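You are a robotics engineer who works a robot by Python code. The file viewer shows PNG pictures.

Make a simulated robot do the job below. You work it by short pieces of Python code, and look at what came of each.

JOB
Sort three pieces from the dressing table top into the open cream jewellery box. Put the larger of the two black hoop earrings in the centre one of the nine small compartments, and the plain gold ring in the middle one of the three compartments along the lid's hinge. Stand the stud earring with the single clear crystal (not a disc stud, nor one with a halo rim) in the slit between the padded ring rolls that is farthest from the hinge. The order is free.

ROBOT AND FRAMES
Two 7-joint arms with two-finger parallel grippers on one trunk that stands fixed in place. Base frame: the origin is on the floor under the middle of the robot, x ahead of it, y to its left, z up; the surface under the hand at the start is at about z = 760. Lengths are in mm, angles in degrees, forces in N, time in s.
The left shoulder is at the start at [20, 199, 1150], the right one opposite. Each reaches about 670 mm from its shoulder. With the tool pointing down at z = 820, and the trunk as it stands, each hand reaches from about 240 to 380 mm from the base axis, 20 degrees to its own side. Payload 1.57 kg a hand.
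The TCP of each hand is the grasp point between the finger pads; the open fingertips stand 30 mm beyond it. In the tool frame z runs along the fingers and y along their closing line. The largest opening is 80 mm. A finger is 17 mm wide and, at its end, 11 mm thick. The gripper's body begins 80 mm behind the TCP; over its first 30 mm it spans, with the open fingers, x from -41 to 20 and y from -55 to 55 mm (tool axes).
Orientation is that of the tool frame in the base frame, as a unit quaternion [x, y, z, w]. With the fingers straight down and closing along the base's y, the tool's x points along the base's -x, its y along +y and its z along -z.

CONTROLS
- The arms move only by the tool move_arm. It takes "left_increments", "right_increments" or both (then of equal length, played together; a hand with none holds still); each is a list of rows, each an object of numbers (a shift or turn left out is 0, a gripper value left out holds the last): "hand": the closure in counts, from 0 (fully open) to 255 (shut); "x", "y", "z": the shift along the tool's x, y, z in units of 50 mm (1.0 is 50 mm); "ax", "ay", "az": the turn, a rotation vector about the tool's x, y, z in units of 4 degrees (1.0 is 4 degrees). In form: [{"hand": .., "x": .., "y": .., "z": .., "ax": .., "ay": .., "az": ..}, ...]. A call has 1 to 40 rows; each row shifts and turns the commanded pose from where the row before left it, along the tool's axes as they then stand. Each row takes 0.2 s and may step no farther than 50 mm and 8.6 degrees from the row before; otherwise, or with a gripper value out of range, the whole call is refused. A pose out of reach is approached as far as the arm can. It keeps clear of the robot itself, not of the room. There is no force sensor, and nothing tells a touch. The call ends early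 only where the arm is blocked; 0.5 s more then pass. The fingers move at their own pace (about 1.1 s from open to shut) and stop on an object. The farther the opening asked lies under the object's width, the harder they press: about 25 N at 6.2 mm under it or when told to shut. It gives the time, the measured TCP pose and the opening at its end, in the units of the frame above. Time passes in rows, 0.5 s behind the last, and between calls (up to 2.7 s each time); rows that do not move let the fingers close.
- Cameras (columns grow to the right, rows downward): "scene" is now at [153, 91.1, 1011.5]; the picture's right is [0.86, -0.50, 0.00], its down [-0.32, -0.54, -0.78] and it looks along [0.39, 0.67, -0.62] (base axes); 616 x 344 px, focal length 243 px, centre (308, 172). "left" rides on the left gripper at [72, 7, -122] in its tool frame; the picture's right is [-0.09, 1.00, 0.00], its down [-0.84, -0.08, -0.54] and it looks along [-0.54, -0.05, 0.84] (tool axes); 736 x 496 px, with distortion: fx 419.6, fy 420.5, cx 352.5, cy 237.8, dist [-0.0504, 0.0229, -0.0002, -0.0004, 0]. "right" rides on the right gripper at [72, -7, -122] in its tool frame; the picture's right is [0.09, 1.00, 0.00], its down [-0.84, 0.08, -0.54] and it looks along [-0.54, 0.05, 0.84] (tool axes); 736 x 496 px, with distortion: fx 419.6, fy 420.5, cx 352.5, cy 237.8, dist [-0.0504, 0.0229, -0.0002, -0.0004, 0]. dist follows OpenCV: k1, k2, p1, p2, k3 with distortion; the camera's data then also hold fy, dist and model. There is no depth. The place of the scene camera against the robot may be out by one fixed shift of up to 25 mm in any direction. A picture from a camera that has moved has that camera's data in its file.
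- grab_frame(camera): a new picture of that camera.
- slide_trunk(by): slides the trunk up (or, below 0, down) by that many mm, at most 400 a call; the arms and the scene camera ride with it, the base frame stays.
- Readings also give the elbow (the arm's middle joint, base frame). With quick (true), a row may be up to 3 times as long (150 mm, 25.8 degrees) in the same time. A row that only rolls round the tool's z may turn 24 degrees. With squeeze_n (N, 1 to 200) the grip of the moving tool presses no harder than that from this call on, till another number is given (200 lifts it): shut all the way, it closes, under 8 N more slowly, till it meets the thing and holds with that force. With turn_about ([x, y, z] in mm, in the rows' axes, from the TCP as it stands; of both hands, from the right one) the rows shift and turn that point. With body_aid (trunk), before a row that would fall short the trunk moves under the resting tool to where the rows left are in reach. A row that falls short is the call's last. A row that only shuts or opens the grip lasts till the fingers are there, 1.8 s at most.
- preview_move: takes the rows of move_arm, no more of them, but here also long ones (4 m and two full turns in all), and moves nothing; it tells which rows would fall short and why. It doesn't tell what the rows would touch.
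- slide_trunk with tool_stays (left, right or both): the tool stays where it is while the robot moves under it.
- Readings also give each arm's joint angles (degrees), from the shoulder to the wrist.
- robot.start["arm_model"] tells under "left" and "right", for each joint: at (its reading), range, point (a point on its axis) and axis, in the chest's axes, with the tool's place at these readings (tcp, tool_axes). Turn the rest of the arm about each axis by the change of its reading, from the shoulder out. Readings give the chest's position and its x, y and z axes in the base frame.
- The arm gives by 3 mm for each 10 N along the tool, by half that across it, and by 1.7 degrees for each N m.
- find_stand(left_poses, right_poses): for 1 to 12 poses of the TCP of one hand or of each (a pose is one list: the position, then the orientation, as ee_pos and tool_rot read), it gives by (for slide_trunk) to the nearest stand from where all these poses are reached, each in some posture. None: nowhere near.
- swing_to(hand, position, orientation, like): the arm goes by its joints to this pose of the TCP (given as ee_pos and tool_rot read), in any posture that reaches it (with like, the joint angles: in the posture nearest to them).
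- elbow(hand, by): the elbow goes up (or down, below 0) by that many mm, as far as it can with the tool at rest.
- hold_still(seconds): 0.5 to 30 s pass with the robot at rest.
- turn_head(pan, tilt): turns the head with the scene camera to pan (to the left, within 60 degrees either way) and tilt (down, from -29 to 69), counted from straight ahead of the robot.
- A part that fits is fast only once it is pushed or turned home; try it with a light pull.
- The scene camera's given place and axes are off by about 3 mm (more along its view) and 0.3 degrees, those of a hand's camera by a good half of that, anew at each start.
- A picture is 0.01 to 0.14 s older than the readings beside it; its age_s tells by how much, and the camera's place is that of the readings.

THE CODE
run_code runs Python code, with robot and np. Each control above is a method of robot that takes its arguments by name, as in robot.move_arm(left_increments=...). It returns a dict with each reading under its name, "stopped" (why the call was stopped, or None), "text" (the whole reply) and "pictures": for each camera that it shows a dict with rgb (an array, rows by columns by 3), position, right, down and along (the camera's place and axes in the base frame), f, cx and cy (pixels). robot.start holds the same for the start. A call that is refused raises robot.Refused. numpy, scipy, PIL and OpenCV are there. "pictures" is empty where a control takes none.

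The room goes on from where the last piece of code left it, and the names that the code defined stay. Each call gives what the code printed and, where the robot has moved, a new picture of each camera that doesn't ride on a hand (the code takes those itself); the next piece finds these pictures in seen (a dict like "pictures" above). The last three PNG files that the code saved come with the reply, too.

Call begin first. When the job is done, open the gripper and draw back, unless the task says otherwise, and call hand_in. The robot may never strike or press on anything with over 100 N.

Request:
begin()

```text
The code runs in /workdir/runs/start0.
time_s: 0.0
left_ee_pos: [308.0, 379.9, 974.7]
left_tool_rot: [0.0, 1.0, 0.0, -0.001]
left_finger_gap: 79.8
left_joint angles: [48.3, 70.2, -28.8, 97.8, 79.1, -112.4, 18.2]
left_elbow: [104.5, 419.0, 1103.8]
right_ee_pos: [291.1, 47.9, 1012.0]
right_tool_rot: [-0.001, 1.0, -0.001, 0.0]
right_finger_gap: 80.0
right_joint angles: [92.4, -2.0, -75.7, 85.5, -88.7, 104.4, -92.0]
right_elbow: [256.8, -165.4, 1168.2]
trunk travel left (down, up): [-525.0, 715.0]
chest position: [-0.3, 0.9, 1150.3]
chest axes: [[1.0, 0.0, 0.0], [0.0, 1.0, 0.0], [0.0, 0.0, 1.0]]
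head pan, tilt: [59.7, 38.6]
at 0 s; pictures: scene
```

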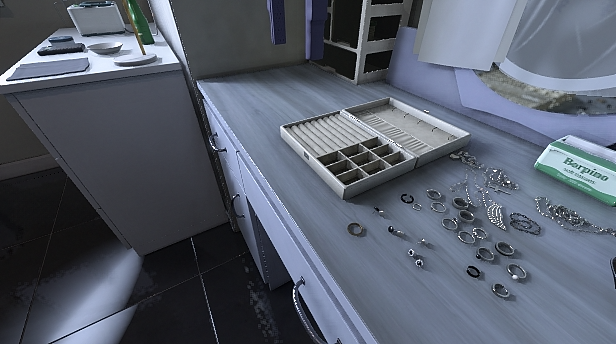

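```python
from PIL import Image
import json
print(robot.start.keys())
print(robot.start['text'])
print(robot.start['arm_model'])
for c in ['left','right','scene']:
    r=robot.grab_frame(camera=c)
    p=r['pictures'][c]
    print(c,{k:v for k,v in p.items() if k!='rgb'})
    im=Image.fromarray(p['rgb'])
    im=im.resize((im.width*2,im.height*2),Image.LANCZOS)
    im.save(f'{c}.png')
```

```text
dict_keys(['stopped', 'text', 'time_s', 'left_ee_pos', 'left_tool_rot', 'left_finger_gap', 'left_joint angles', 'left_elbow', 'right_ee_pos', 'right_tool_rot', 'right_finger_gap', 'right_joint angles', 'right_elbow', 'trunk travel left (down, up)', 'chest position', 'chest axes', 'head pan, tilt', 'pictures', 'arm_model'])
time_s: 0.0
left_ee_pos: [308.0, 379.9, 974.7]
left_tool_rot: [0.0, 1.0, 0.0, -0.001]
left_finger_gap: 79.8
left_joint angles: [48.3, 70.2, -28.8, 97.8, 79.1, -112.4, 18.2]
left_elbow: [104.5, 419.0, 1103.8]
right_ee_pos: [291.1, 47.9, 1012.0]
right_tool_rot: [-0.001, 1.0, -0.001, 0.0]
right_finger_gap: 80.0
right_joint angles: [92.4, -2.0, -75.7, 85.5, -88.7, 104.4, -92.0]
right_elbow: [256.8, -165.4, 1168.2]
trunk travel left (down, up): [-525.0, 715.0]
chest position: [-0.3, 0.9, 1150.3]
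chest axes: [[1.0, 0.0, 0.0], [0.0, 1.0, 0.0], [0.0, 0.0, 1.0]]
head pan, tilt: [59.7, 38.6]
{'left': {'at': [48.33, 70.23, -28.78, 97.81, 79.11, -112.38, 18.23], 'range': [[-66.0, 170.0], [-23.0, 147.0], [-147.0, 147.0], [2.0, 144.0], [-164.0, 164.0], [-115.0, 115.0], [-172.0, 172.0]], 'point': [[20.0, 137.8, 0.0], [20.0, 198.9, 0.0], [38.1, 266.5, -16.1], [104.6, 419.8, -44.5], [176.5, 423.2, -22.2], [308.3, 379.8, 35.0], [308.3, 379.8, -20.0]], 'axis': [[0.0, -1.0, 0.0], [0.6648, 0.0, 0.747], [-0.2526, -0.9411, 0.2249], [0.2961, -0.2964, -0.908], [-0.8783, 0.2892, -0.3808], [-0.3128, -0.9498, 0.0], [0.0, 0.0, 1.0]], 'slides': [False, False, False, False, False, False, False], 'tcp': [308.3, 379.8, -175.0], 'tool_axes': [[-1.0, -0.0001, 0.0], [-0.0001, 1.0, 0.0], [0.0, 0.0, -1.0]]}, 'right': {'at': [92.37, -2.03, -75.66, 85.51, -88.7, 104.39, -91.97], 'range': [[-66.0, 170.0], [-23.0, 147.0], [-147.0, 147.0], [2.0, 144.0], [-164.0, 164.0], [-115.0, 115.0], [-172.0, 172.0]], 'point': [[20.0, -137.8, 0.0], [20.0, -198.9, 0.0], [91.7, -196.4, 3.0], [257.7, -165.1, 16.3], [286.2, -97.8, 34.5], [291.3, 47.6, 71.8], [291.3, 47.6, 16.8]], 'axis': [[0.0, -1.0, 0.0], [0.0414, 0.0, -0.9991], [0.9985, 0.0354, 0.0414], [-0.0313, -0.2475, 0.9684], [0.0337, 0.968, 0.2485], [-0.9994, 0.0348, 0.0001], [-0.0001, 0.0, -1.0]], 'slides': [False, False, False, False, False, False, False], 'tcp': [291.3, 47.6, -138.2], 'tool_axes': [[-1.0, 0.0005, 0.0001], [0.0005, 1.0, 0.0], [-0.0001, 0.0, -1.0]]}}
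left {'position': array([ 235.9,  386.2, 1096.5]), 'right': array([ 0.0915,  0.9958, -0.0013]), 'down': array([ 0.8376, -0.0762,  0.5409]), 'along': array([ 0.5386, -0.0506, -0.841 ]), 'f': 419.6, 'cx': 352.5, 'cy': 237.8, 'fy': 420.5, 'dist': array([-0.0504,  0.0229, -0.0002, -0.0004,  0.    ]), 'model': 'radial', 'age_s': 0.044}
right {'position': array([ 218.5,   40. , 1134.3]), 'right': array([-0.0918,  0.9958, -0.001 ]), 'down': array([0.8368, 0.0777, 0.5419]), 'along': array([ 0.5398,  0.0489, -0.8404]), 'f': 419.6, 'cx': 352.5, 'cy': 237.8, 'fy': 420.5, 'dist': array([-0.0504,  0.0229, -0.0002, -0.0004,  0.    ]), 'model': 'radial', 'age_s': 0.038}
scene {'position': array([ 153. ,   91.1, 1011.5]), 'right': array([ 0.8632, -0.5048,  0.    ]), 'down': array([-0.3151, -0.5388, -0.7813]), 'along': array([ 0.3944,  0.6744, -0.6242]), 'f': 242.8, 'cx': 308.0, 'cy': 172.0, 'age_s': 0.051}
at 0 s; pictures: left.png, right.png, scene.png
```

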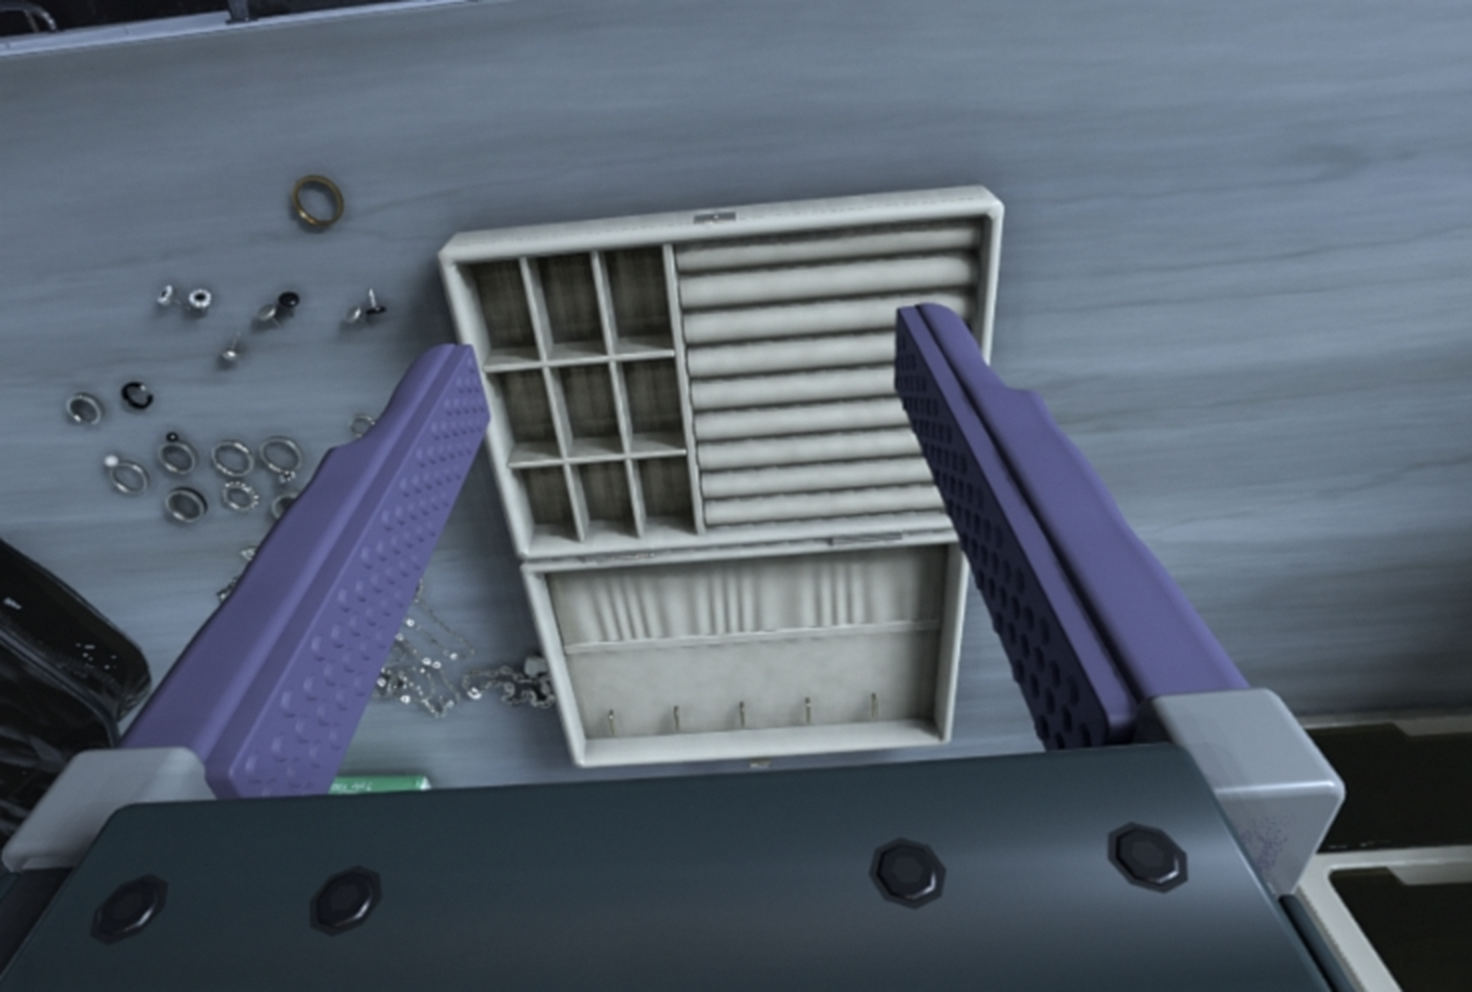

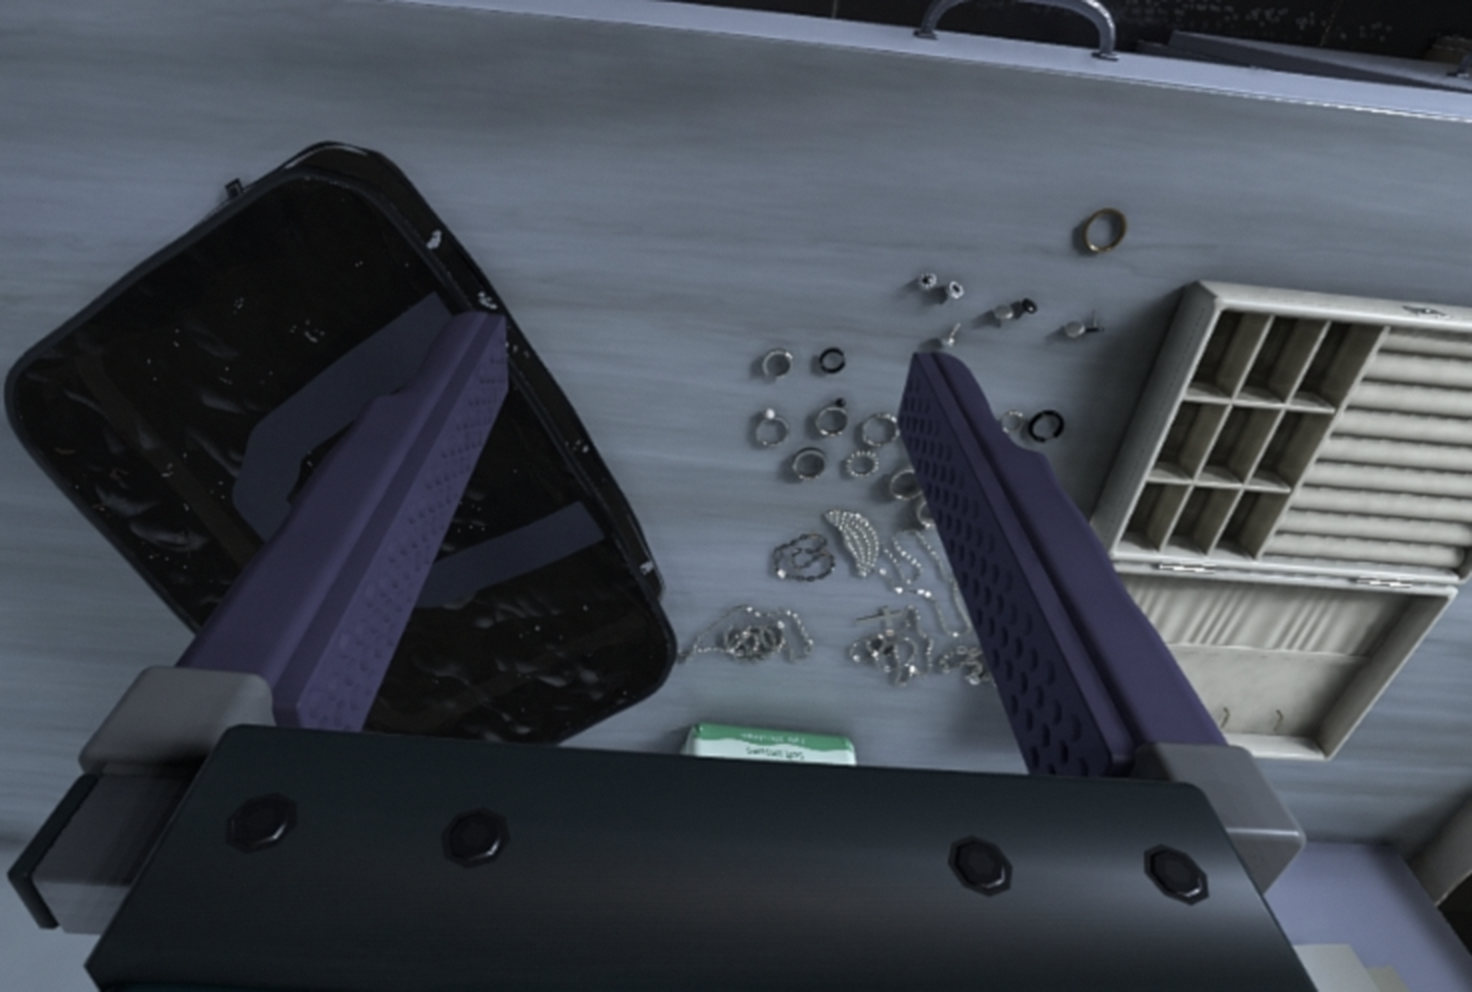

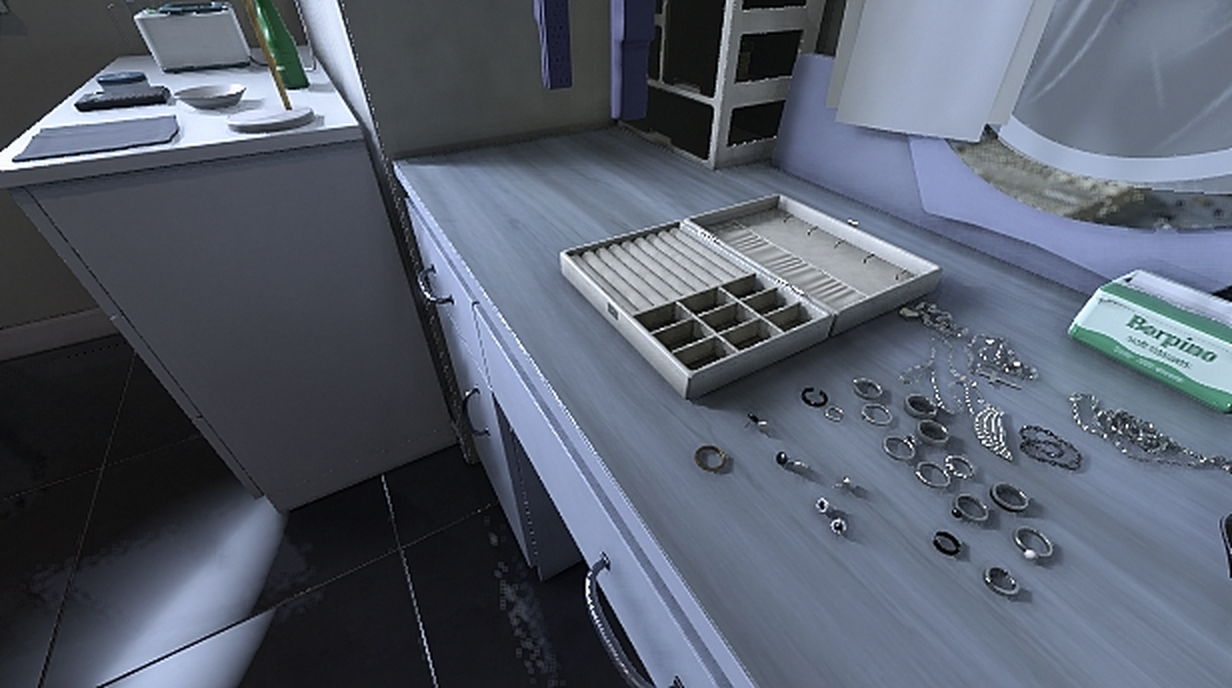

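```python
import cv2
from scipy.spatial.transform import Rotation as R
np.set_printoptions(precision=2,suppress=True)
def ray(p,u,v):
    if 'dist' in p:
        K=np.array([[p['f'],0,p['cx']],[0,p['fy'],p['cy']],[0,0,1]])
        x,y=cv2.undistortPoints(np.array([[[u,v]]],float),K,np.array(p['dist'],float))[0,0]
    else:
        x,y=(u-p['cx'])/p['f'],(v-p['cy'])/p['f']
    d=x*np.array(p['right'])+y*np.array(p['down'])+np.array(p['along'])
    return np.array(p['position'],float),d/np.linalg.norm(d)
def onz(p,u,v,z):
    o,d=ray(p,u,v); return o+d*(z-o[2])/d[2]
def proj(p,X):
    X=np.atleast_2d(np.array(X,float))-np.array(p['position'])
    c=np.stack([X@np.array(p['right']),X@np.array(p['down']),X@np.array(p['along'])],1)
    x=c[:,0]/c[:,2];y=c[:,1]/c[:,2]
    if 'dist' in p:
        k1,k2,p1,p2,k3=p['dist'];r2=x*x+y*y;s=1+k1*r2+k2*r2**2+k3*r2**3
        x,y=x*s+2*p1*x*y+p2*(r2+2*x*x),y*s+p1*(r2+2*y*y)+2*p2*x*y
        return np.stack([p['f']*x+p['cx'],p['fy']*y+p['cy']],1)
    return np.stack([p['f']*x+p['cx'],p['f']*y+p['cy']],1)
def tri(obs):
    A=np.zeros((3,3));b=np.zeros(3);rs=[]
    for p,u,v in obs:
        o,d=ray(p,u,v);M=np.eye(3)-np.outer(d,d);A+=M;b+=M@o;rs.append((o,M))
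    X=np.linalg.solve(A,b)
    return X,[round(float(np.linalg.norm(M@(X-o))),2) for o,M in rs]
def grab(c):
    return robot.grab_frame(camera=c)['pictures'][c]
L0=grab('left');R0=grab('right');S0=grab('scene')
print('gold',tri([(L0,317/2,201/2),(R0,1104/2,231/2)]),tri([(L0,317/2,201/2),(R0,1104/2,231/2),(S0,711/2,459/2)]))
print('small hoop',tri([(L0,137/2,395/2),(R0,832/2,360/2)]))
print('halo',tri([(L0,200/2,298/2),(R0,954/2,290/2)]))
print('box corner',tri([(L0,441/2,252/2),(R0,1220/2,296/2)]))
print('divider cross',tri([(L0,547/2,362/2),(R0,1234/2,402/2)]))
print('divider cross',tri([(L0,628/2,456/2),(R0,1241/2,487/2)]))
print('big hoop',onz(R0,1045/2,426/2,762))
print('crystal?',onz(L0,231/2,353/2,762))
for n,(u,v) in dict(a=(441,252),b=(1003,206),c=(521,556),d=(960,538)).items(): print(n,onz(L0,u/2,v/2,790))
```

```text
gold (array([308.45, 226.34, 765.75]), [1.61, 1.61]) (array([306.87, 227.29, 764.05]), [1.4, 3.57, 4.18])
small hoop (array([382.58, 116.02, 766.28]), [0.94, 0.94])
halo (array([341.27, 165.17, 768.47]), [1.42, 1.42])
box corner (array([326.57, 277.3 , 786.46]), [0.9, 0.9])
divider cross (array([377.05, 307.97, 783.85]), [1.47, 1.47])
divider cross (array([425.2 , 334.46, 782.  ]), [0.97, 0.97])
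big hoop [411.5  232.39 762.  ]
crystal? [367.62 164.53 762.  ]
a [324.61 278.65 790.  ]
b [326.36 486.17 790.  ]
c [468.55 278.65 790.  ]
d [476.58 481.04 790.  ]
at 0 s; pictures: none, as the robot has not moved
```

```python
state={'r':robot.start}
DOWN=R.from_quat([0,1,0,0])
def rd(r):
    state['r']=r
    if r.get('stopped'): print('STOPPED',r['stopped'])
    return r
def pose(h):
    r=state['r']; return np.array(r[h+'_ee_pos'],float),R.from_quat(r[h+'_tool_rot'])
def show(h='left'):
    r=state['r'];print('t',r['time_s'],h,r[h+'_ee_pos'],r[h+'_tool_rot'],'gap',r[h+'_finger_gap'],'q',r[h+'_joint angles'],'elb',r[h+'_elbow'],'chest',r['chest position'])
def ori(yaw=0,tilt=0,roll=0):
    # yaw about base z; tilt about tool y ; roll about tool x
    return R.from_euler('z',yaw,degrees=True)*DOWN*R.from_euler('y',tilt,degrees=True)*R.from_euler('x',roll,degrees=True)
def mkrows(p0,R0_,p1,R1,step=25,astep=6,hand=None,nmin=1):
    p0=np.array(p0,float);p1=np.array(p1,float)
    rv=(R0_.inv()*R1).as_rotvec()
    n=max(nmin,int(np.ceil(np.linalg.norm(p1-p0)/step)),int(np.ceil(np.degrees(np.linalg.norm(rv))/astep)))
    rows=[];Rc=R0_
    for i in range(n):
        d=Rc.inv().apply((p1-p0)/n)/50; a=np.degrees(rv/n)/4
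        row=dict(x=float(d[0]),y=float(d[1]),z=float(d[2]),ax=float(a[0]),ay=float(a[1]),az=float(a[2]))
        if hand is not None: row['hand']=hand
        rows.append(row);Rc=Rc*R.from_rotvec(rv/n)
    return rows
def prev(h,p1,R1,**k):
    p0,Rr=pose(h)
    r=robot.preview_move(**{h+'_increments':mkrows(p0,Rr,p1,R1,**k)}); print(r['text']); return r
def P(p,Rr): return [float(x) for x in p]+[float(x) for x in Rr.as_quat()]
prev('left',[340,200,850],ori())
for nm,ps in dict(gold=[P([308,226,792],ori())],hoop=[P([411,232,792],ori())],c=[P([400,322,800],ori()),P([400,322,860],ori())],h=[P([447,322,800],ori()),P([447,322,860],ori())],st=[P([367,164,792],ori())]).items():
    print(nm,robot.find_stand(left_poses=ps)['text'])
```

```text
every row is in reach
gold by: 0.0
hoop by: -100.0
c by: -100.0
h by: None
st by: -100.0
at 0 s; pictures: scene
```

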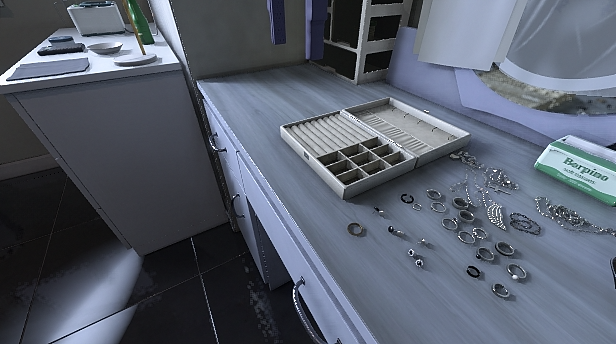

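```python
def go(h,p1,R1=None,step=25,astep=6,hand=None,nmin=1,**kw):
    p0,Rr=pose(h)
    if R1 is None: R1=Rr
    rows=mkrows(p0,Rr,p1,R1,step,astep,hand,nmin)
    for i in range(0,len(rows),40):
        r=rd(robot.move_arm(**{h+'_increments':rows[i:i+40]},**kw))
        if r.get('stopped'): break
    p,Rm=pose(h)
    print(' go',h,'->',p,'err',p-np.array(p1),'rot err',np.degrees((R1.inv()*Rm).as_rotvec()),'gap',r[h+'_finger_gap'],'q',r[h+'_joint angles'])
    return r
def save(p,name,box=None,s=2,gamma=1.0):
    a=p['rgb']
    if gamma!=1: a=(255*(a/255.)**gamma).astype(np.uint8)
    im=Image.fromarray(a)
    if box: im=im.crop(box)
    im.resize((int(im.width*s),int(im.height*s)),Image.BICUBIC).save(name)
r=go('left',[340,200,850],ori())
print(r['text'])
L1=grab('left');save(L1,'a.png')
```

```text
go left -> [338.6 197.9 850.6] err [-1.4 -2.1  0.6] rot err [-0.11  0.23  0.  ] gap 79.8 q [47.7, 41.8, -52.8, 101.6, 61.1, -101.0, 46.8]
time_s: 2.4
left_ee_pos: [338.6, 197.9, 850.6]
left_tool_rot: [0.0, 1.0, 0.001, -0.002]
left_finger_gap: 79.8
left_joint angles: [47.7, 41.8, -52.8, 101.6, 61.1, -101.0, 46.8]
left_elbow: [173.8, 344.0, 1032.2]
right_ee_pos: [291.0, 48.0, 1012.0]
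right_tool_rot: [-0.001, 1.0, -0.001, 0.0]
right_finger_gap: 80.0
right_joint angles: [92.5, -2.1, -75.5, 85.4, -88.6, 104.5, -92.0]
right_elbow: [256.8, -165.4, 1168.2]
left joints allow a turn about the tool's z of: [220.0, -130.0]
trunk travel left (down, up): [-525.0, 715.0]
chest position: [-0.9, 0.9, 1148.4]
chest axes: [[1.0, 0.0, 0.0], [0.0, 1.0, 0.0001], [0.0, -0.0001, 1.0]]
head pan, tilt: [59.7, 38.6]
at 2 s; pictures: scene, a.png
```

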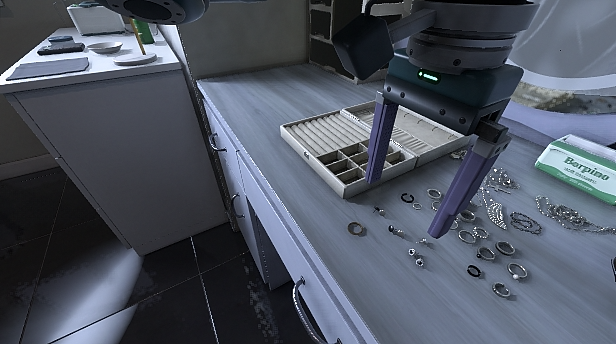

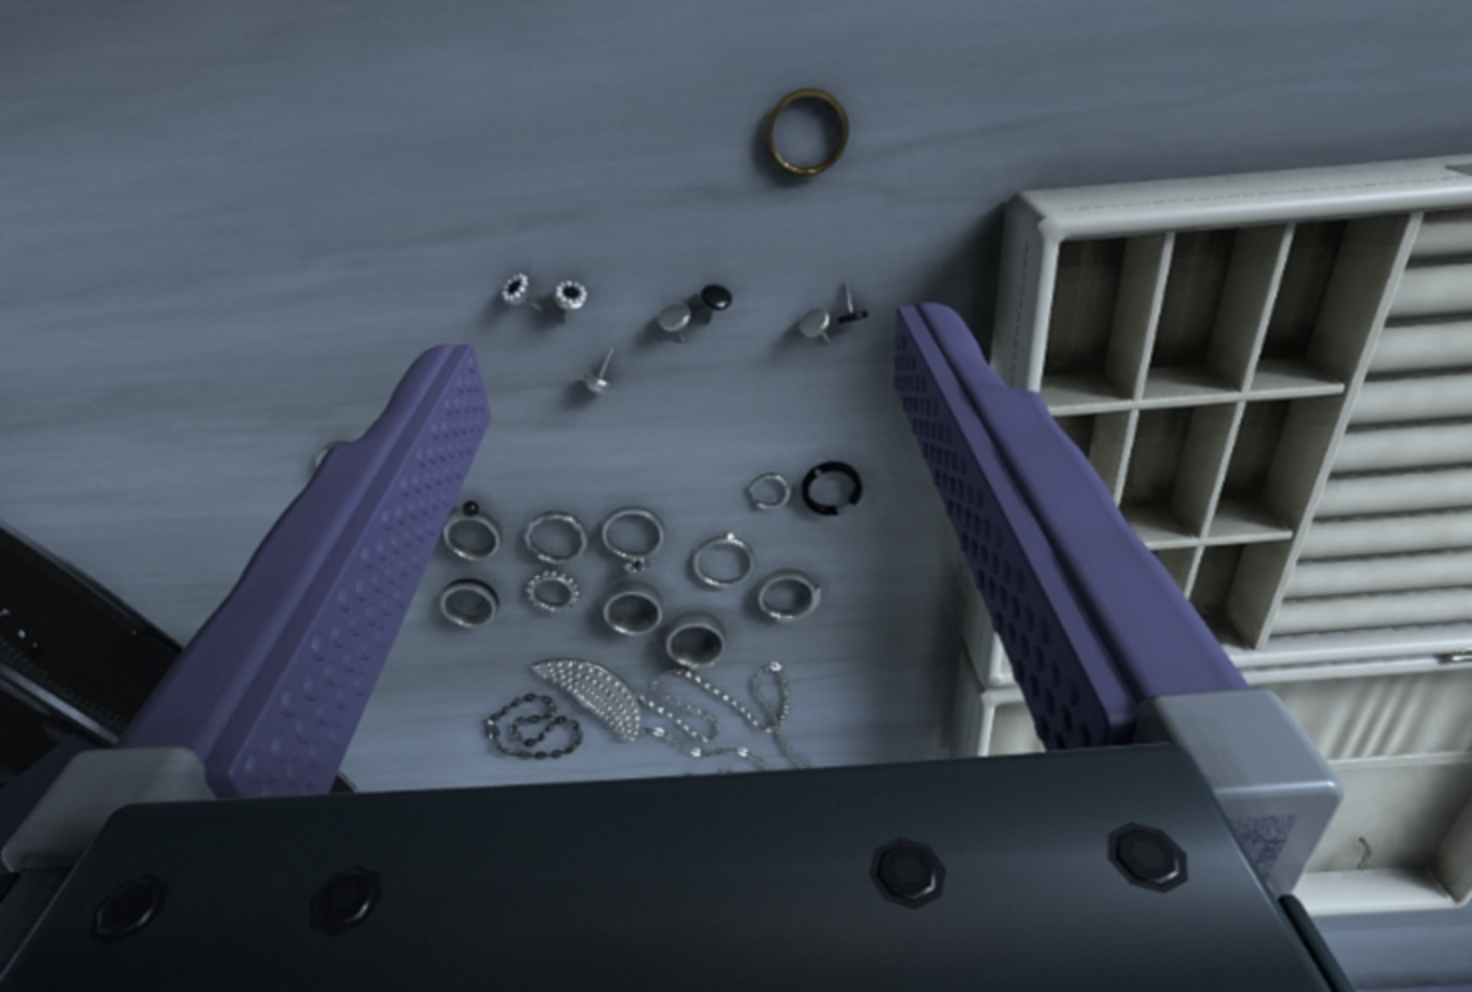

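```python
save(L1,'a.png',(235,120,455,215),6,0.8)
save(L1,'b.png',(350,210,450,280),10,0.8)
print(tri([(L0,317/2,201/2),(L1,807/2,131/2)]))
print(tri([(L0,231/2,353/2),(L1,597/2,384/2)]))
print(tri([(L0,200/2,298/2),(L1,571/2,294/2)]))
print(tri([(R0,1045/2,426/2),(L1,831/2,488/2)]))
print(L1['position'],L1['right'],L1['down'],L1['along'])
```

```text
(array([306.9 , 226.53, 765.68]), [0.09, 0.09])
(array([366.37, 167.48, 766.89]), [0.64, 0.64])
(array([340.31, 164.98, 767.84]), [0.32, 0.32])
(array([410.16, 231.32, 763.44]), [0.56, 0.56])
[267.3 205.8 973.3] [0.09 1.   0.  ] [ 0.84 -0.08  0.54] [ 0.54 -0.05 -0.84]
at 2 s; pictures: a.png, b.png
```

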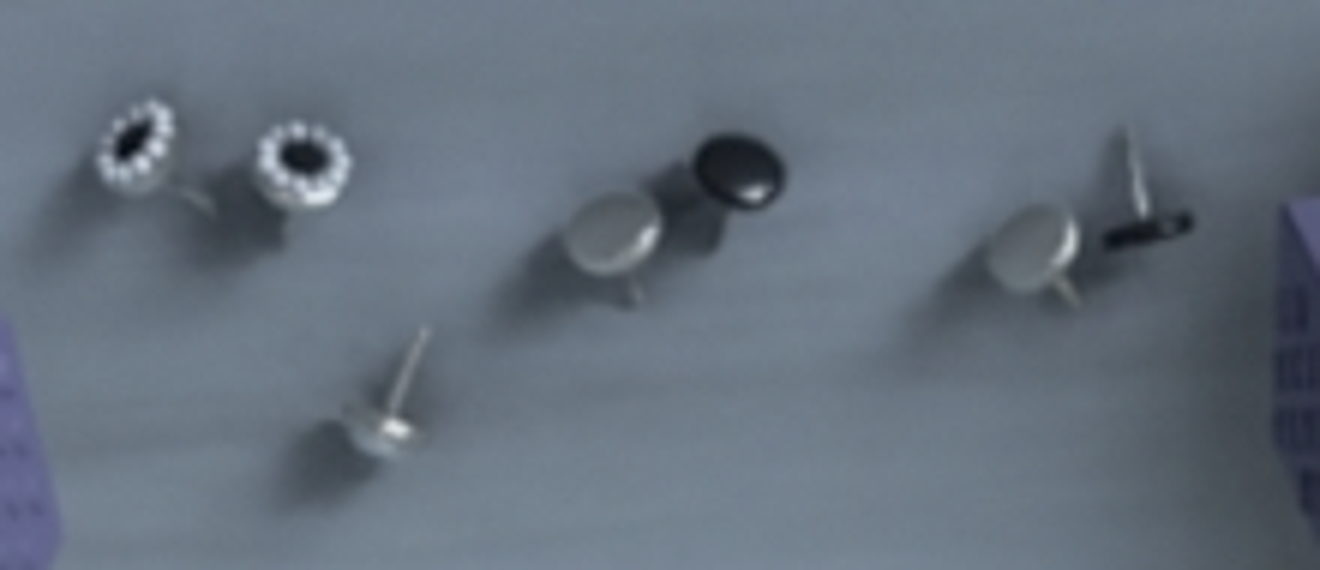

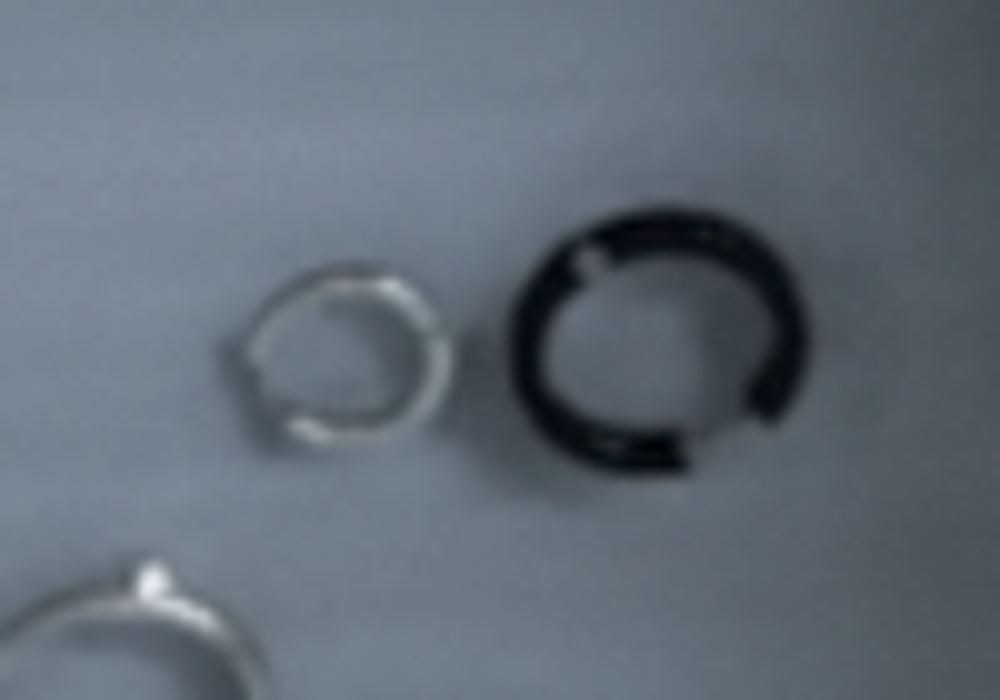

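```python
def grip(h,c,**kw):
    r=rd(robot.move_arm(**{h+'_increments':[{'hand':c}]},**kw));print(' grip',c,'gap',r[h+'_finger_gap'],r[h+'_ee_pos']);return r
views=[]
def view(c='left'):
    r=robot.grab_frame(camera=c);p=r['pictures'][c]
    rr=r if 'left_ee_pos' in r else state['r']
    p['ee']={h:(np.array(rr[h+'_ee_pos'],float),R.from_quat(rr[h+'_tool_rot'])) for h in ['left','right']}
    p['gap']={h:rr[h+'_finger_gap'] for h in ['left','right']}
    p['cam']=c
    views.append(p);return p
print(robot.grab_frame(camera='left')['text'])
L1b=view()
grip('left',255)
L2=view();save(L2,'a.png')
S2=view('scene');save(S2,'b.png',(330,60,540,270),5)
R2=view('right');save(R2,'c.png')
```

```text
taken
 grip 255 gap 0.0 [338.5, 197.5, 850.3]
at 4 s; pictures: scene, a.png, b.png, c.png
```

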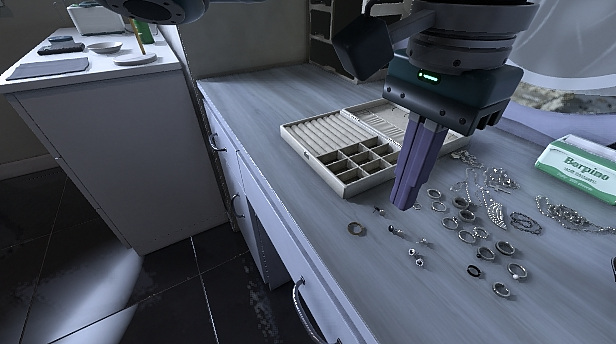

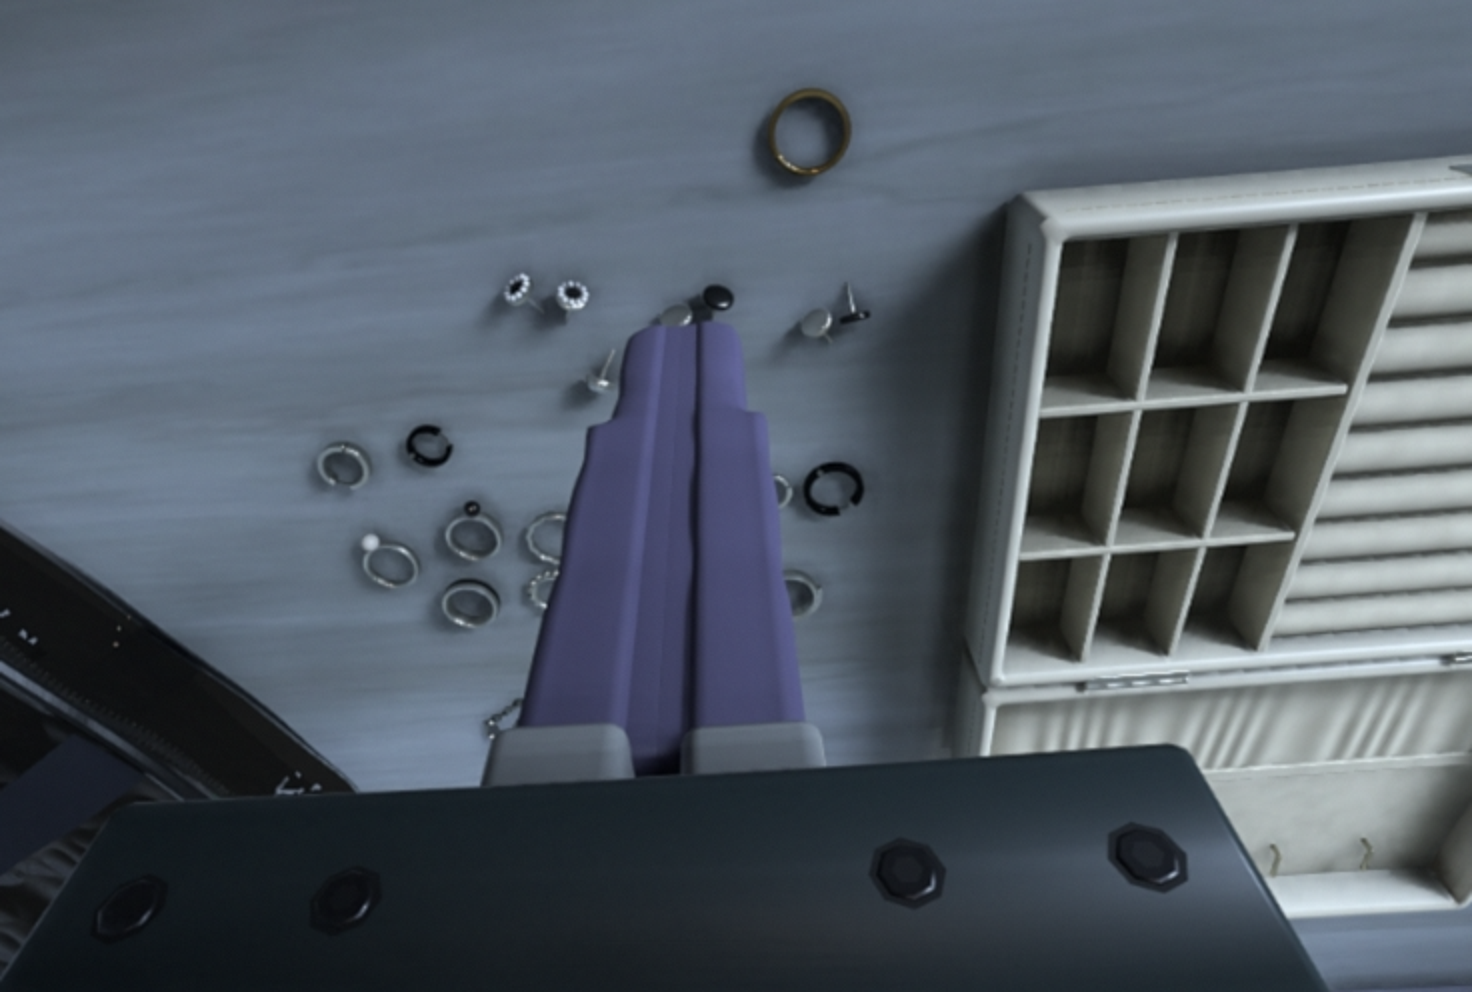

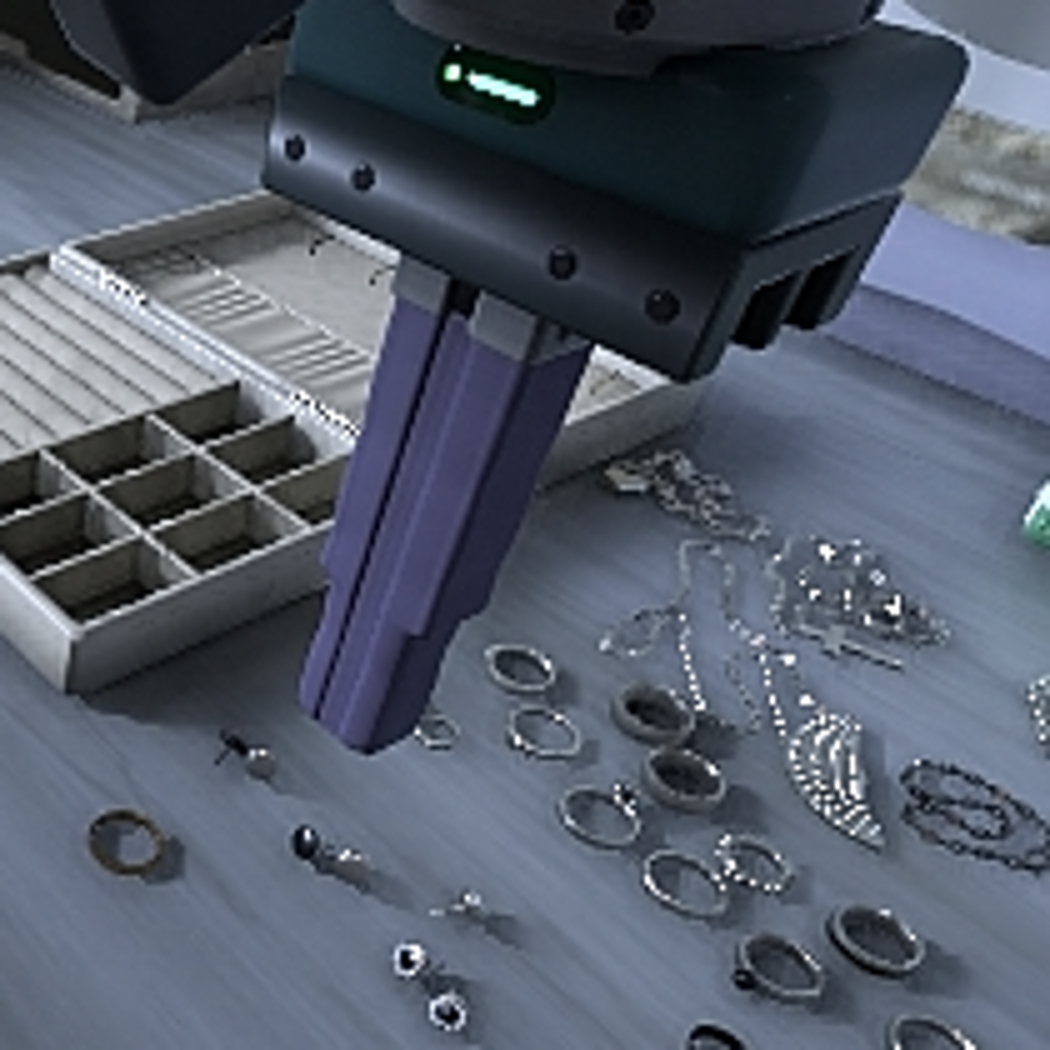

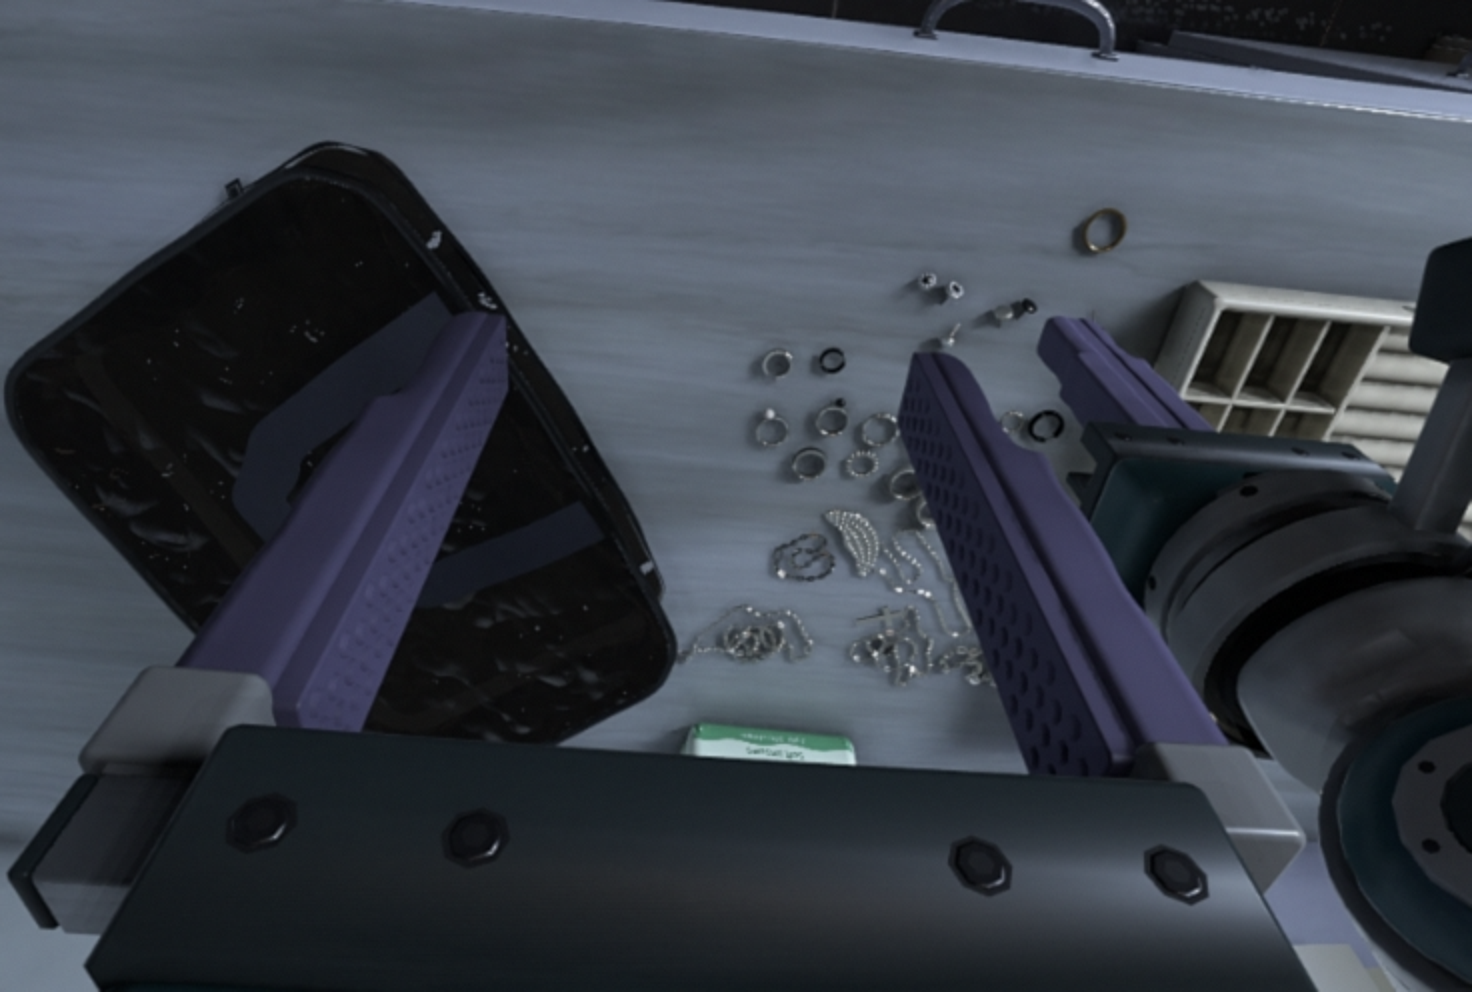

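```python
r=go('right',[291,-70,1012],ori())
grip('left',0)
V=[L1b]
for (p,yaw,t) in [([345,200,850],50,0),([345,200,850],-50,0),([345,210,850],-100,0),([345,210,850],-170,0)]:
    pv=robot.preview_move(left_increments=mkrows(*pose('left'),p,ori(yaw,t)))
    print(pv['text'])
    if 'every row is in reach' not in pv['text']: break
    go('left',p,ori(yaw,t))
    rd(robot.hold_still(seconds=0.5))
    V.append(view())
def sheet(ps,name,cols=2,s=1,gamma=0.85):
    ims=[cv2.resize((255*(p['rgb']/255.)**gamma).astype(np.uint8),None,fx=s,fy=s,interpolation=cv2.INTER_CUBIC) for p in ps]
    while len(ims)%cols: ims.append(ims[0]*0)
    Image.fromarray(np.vstack([np.hstack(ims[i:i+cols]) for i in range(0,len(ims),cols)])).save(name)
sheet(V[1:],'a.png')
```

```text
go right -> [ 289.1  -71.5 1011.4] err [-1.9 -1.5 -0.6] rot err [-0.34  0.    0.  ] gap 80.0 q [89.7, 25.9, -73.4, 110.4, -84.4, 105.3, -94.8]
 grip 0 gap 80.2 [338.7, 197.6, 850.5]
every row is in reach
 go left -> [347.9 201.8 849.5] err [ 2.9  1.8 -0.5] rot err [ 0.2  -0.16 -0.05] gap 80.2 q [42.6, 37.9, -44.8, 98.8, 55.4, -104.2, 91.6]
every row is in reach
 go left -> [343.7 201.3 850.3] err [-1.3  1.3  0.3] rot err [0.26 0.01 0.05] gap 80.2 q [51.0, 43.2, -58.1, 99.6, 63.6, -96.9, -3.3]
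every row is in reach
 go left -> [345.5 209.1 849.5] err [ 0.5 -0.9 -0.5] rot err [0.1  0.24 0.14] gap 80.2 q [54.7, 45.6, -63.4, 98.9, 66.2, -93.6, -53.2]
every row is in reach
 go left -> [344.3 209.8 848.6] err [-0.7 -0.2 -1.4] rot err [-0.24  0.09 -0.1 ] gap 80.2 q [59.0, 47.4, -69.7, 99.2, 69.5, -89.8, -122.0]
at 20 s; pictures: scene, a.png
```

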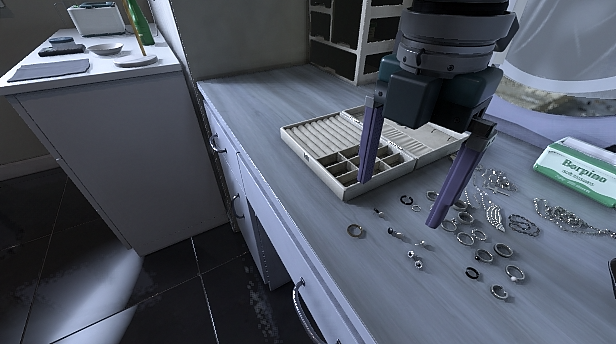

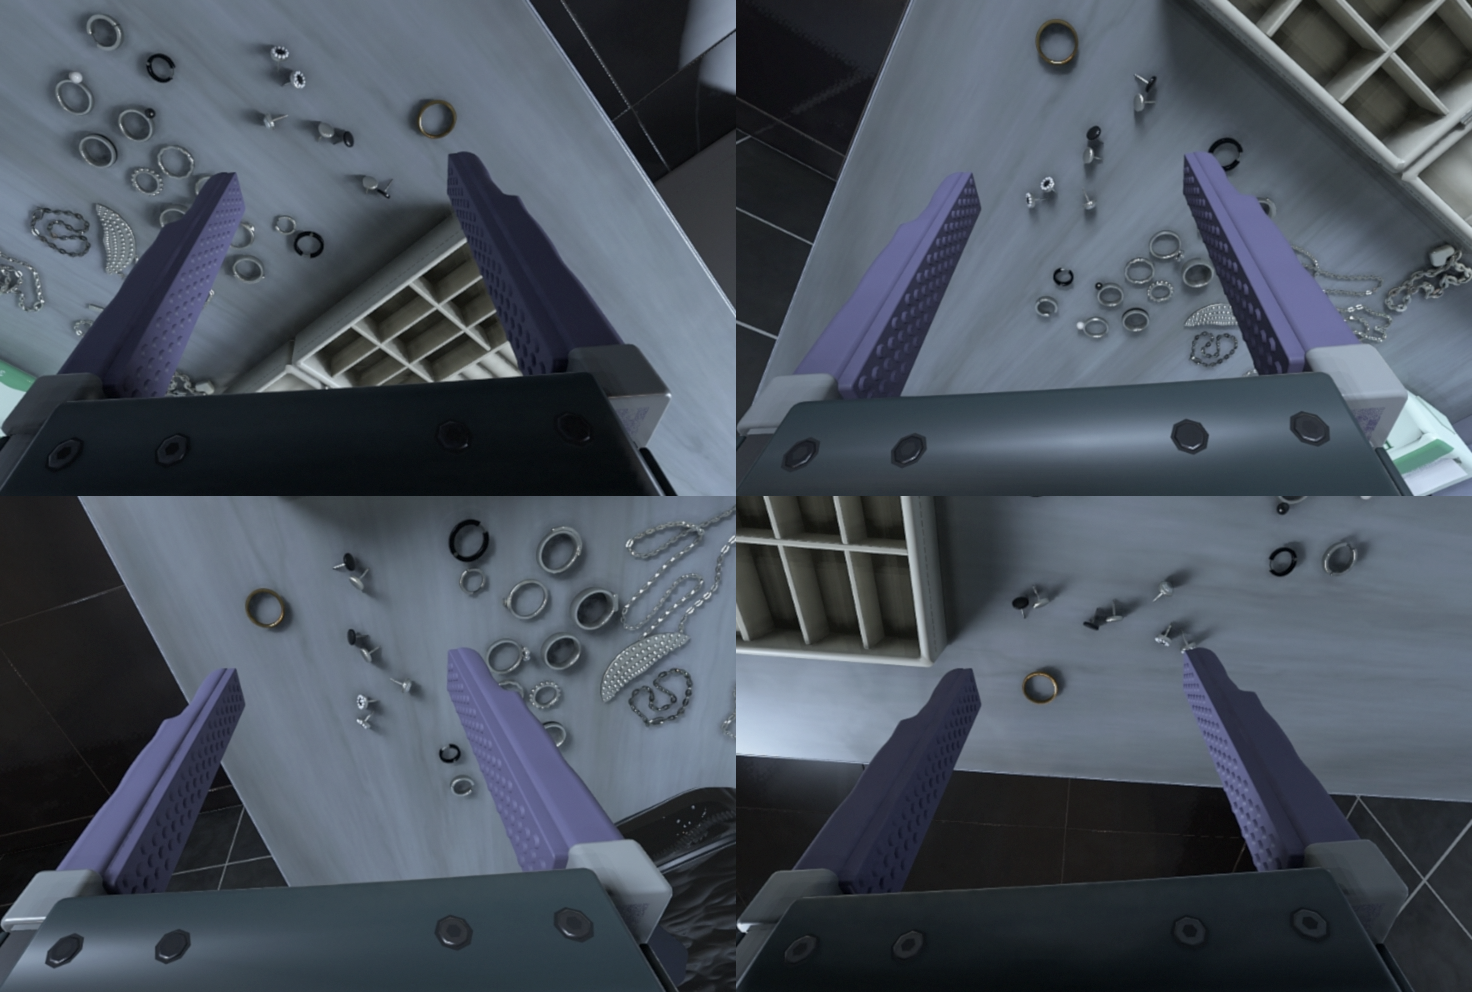

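```python
def ortho(p,c,half,z,res=0.125,gamma=0.8):
    # image: up = +x , left = +y  (as seen from robot above)
    hx,hy=(half,half) if np.isscalar(half) else half
    xs=c[0]+hx-(np.arange(int(2*hx/res))+.5)*res; ys=c[1]+hy-(np.arange(int(2*hy/res))+.5)*res
    X,Y=np.meshgrid(xs,ys,indexing='ij')
    uv=proj(p,np.stack([X.ravel(),Y.ravel(),np.full(X.size,z)],1)).reshape(*X.shape,2).astype(np.float32)
    a=cv2.remap(p['rgb'],uv[...,0],uv[...,1],cv2.INTER_CUBIC)
    return (255*(a/255.)**gamma).astype(np.uint8)
def cross(a,col=(255,0,0)):
    a=a.copy();h,w=a.shape[:2];a[h//2,::4]=col;a[::4,w//2]=col;return a
L0['ee']={'left':(np.array(robot.start['left_ee_pos']),R.from_quat(robot.start['left_tool_rot']))}
VV=V+[L0]
feats={'gold':(307,226.5,764),'big':(410,231.3,763.5),'small':(382,116,763.5),'cry':(364,167.5,764)}
rows=[np.hstack([cross(ortho(p,f,15,f[2])) for p in VV]) for f in feats.values()]
Image.fromarray(np.vstack(rows)).save('a.png')
for p in VV:
    e,Rr=p['ee']['left']; print(Rr.inv().apply(p['position']-e), Rr.inv().apply(p['along'])*100,Rr.inv().apply(p['right'])*100)
```

```text
[  71.79    8.15 -122.4 ] [-54.18  -4.98  83.9 ] [-9.17 99.58 -0.01]
[  71.97    8.11 -122.88] [-54.07  -4.75  83.98] [-9.   99.6  -0.15]
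[  72.43    6.62 -122.25] [-53.89  -4.95  84.09] [-9.16 99.57 -0.  ]
[  71.86    6.62 -121.32] [-54.03  -5.    84.  ] [-9.43 99.56 -0.16]
[  71.42    6.7  -123.26] [-54.04  -4.99  83.99] [-9.12 99.58  0.05]
[  72.34    6.3  -121.66] [-54.03  -5.06  83.99] [-9.15 99.58  0.11]
at 20 s; pictures: a.png
```

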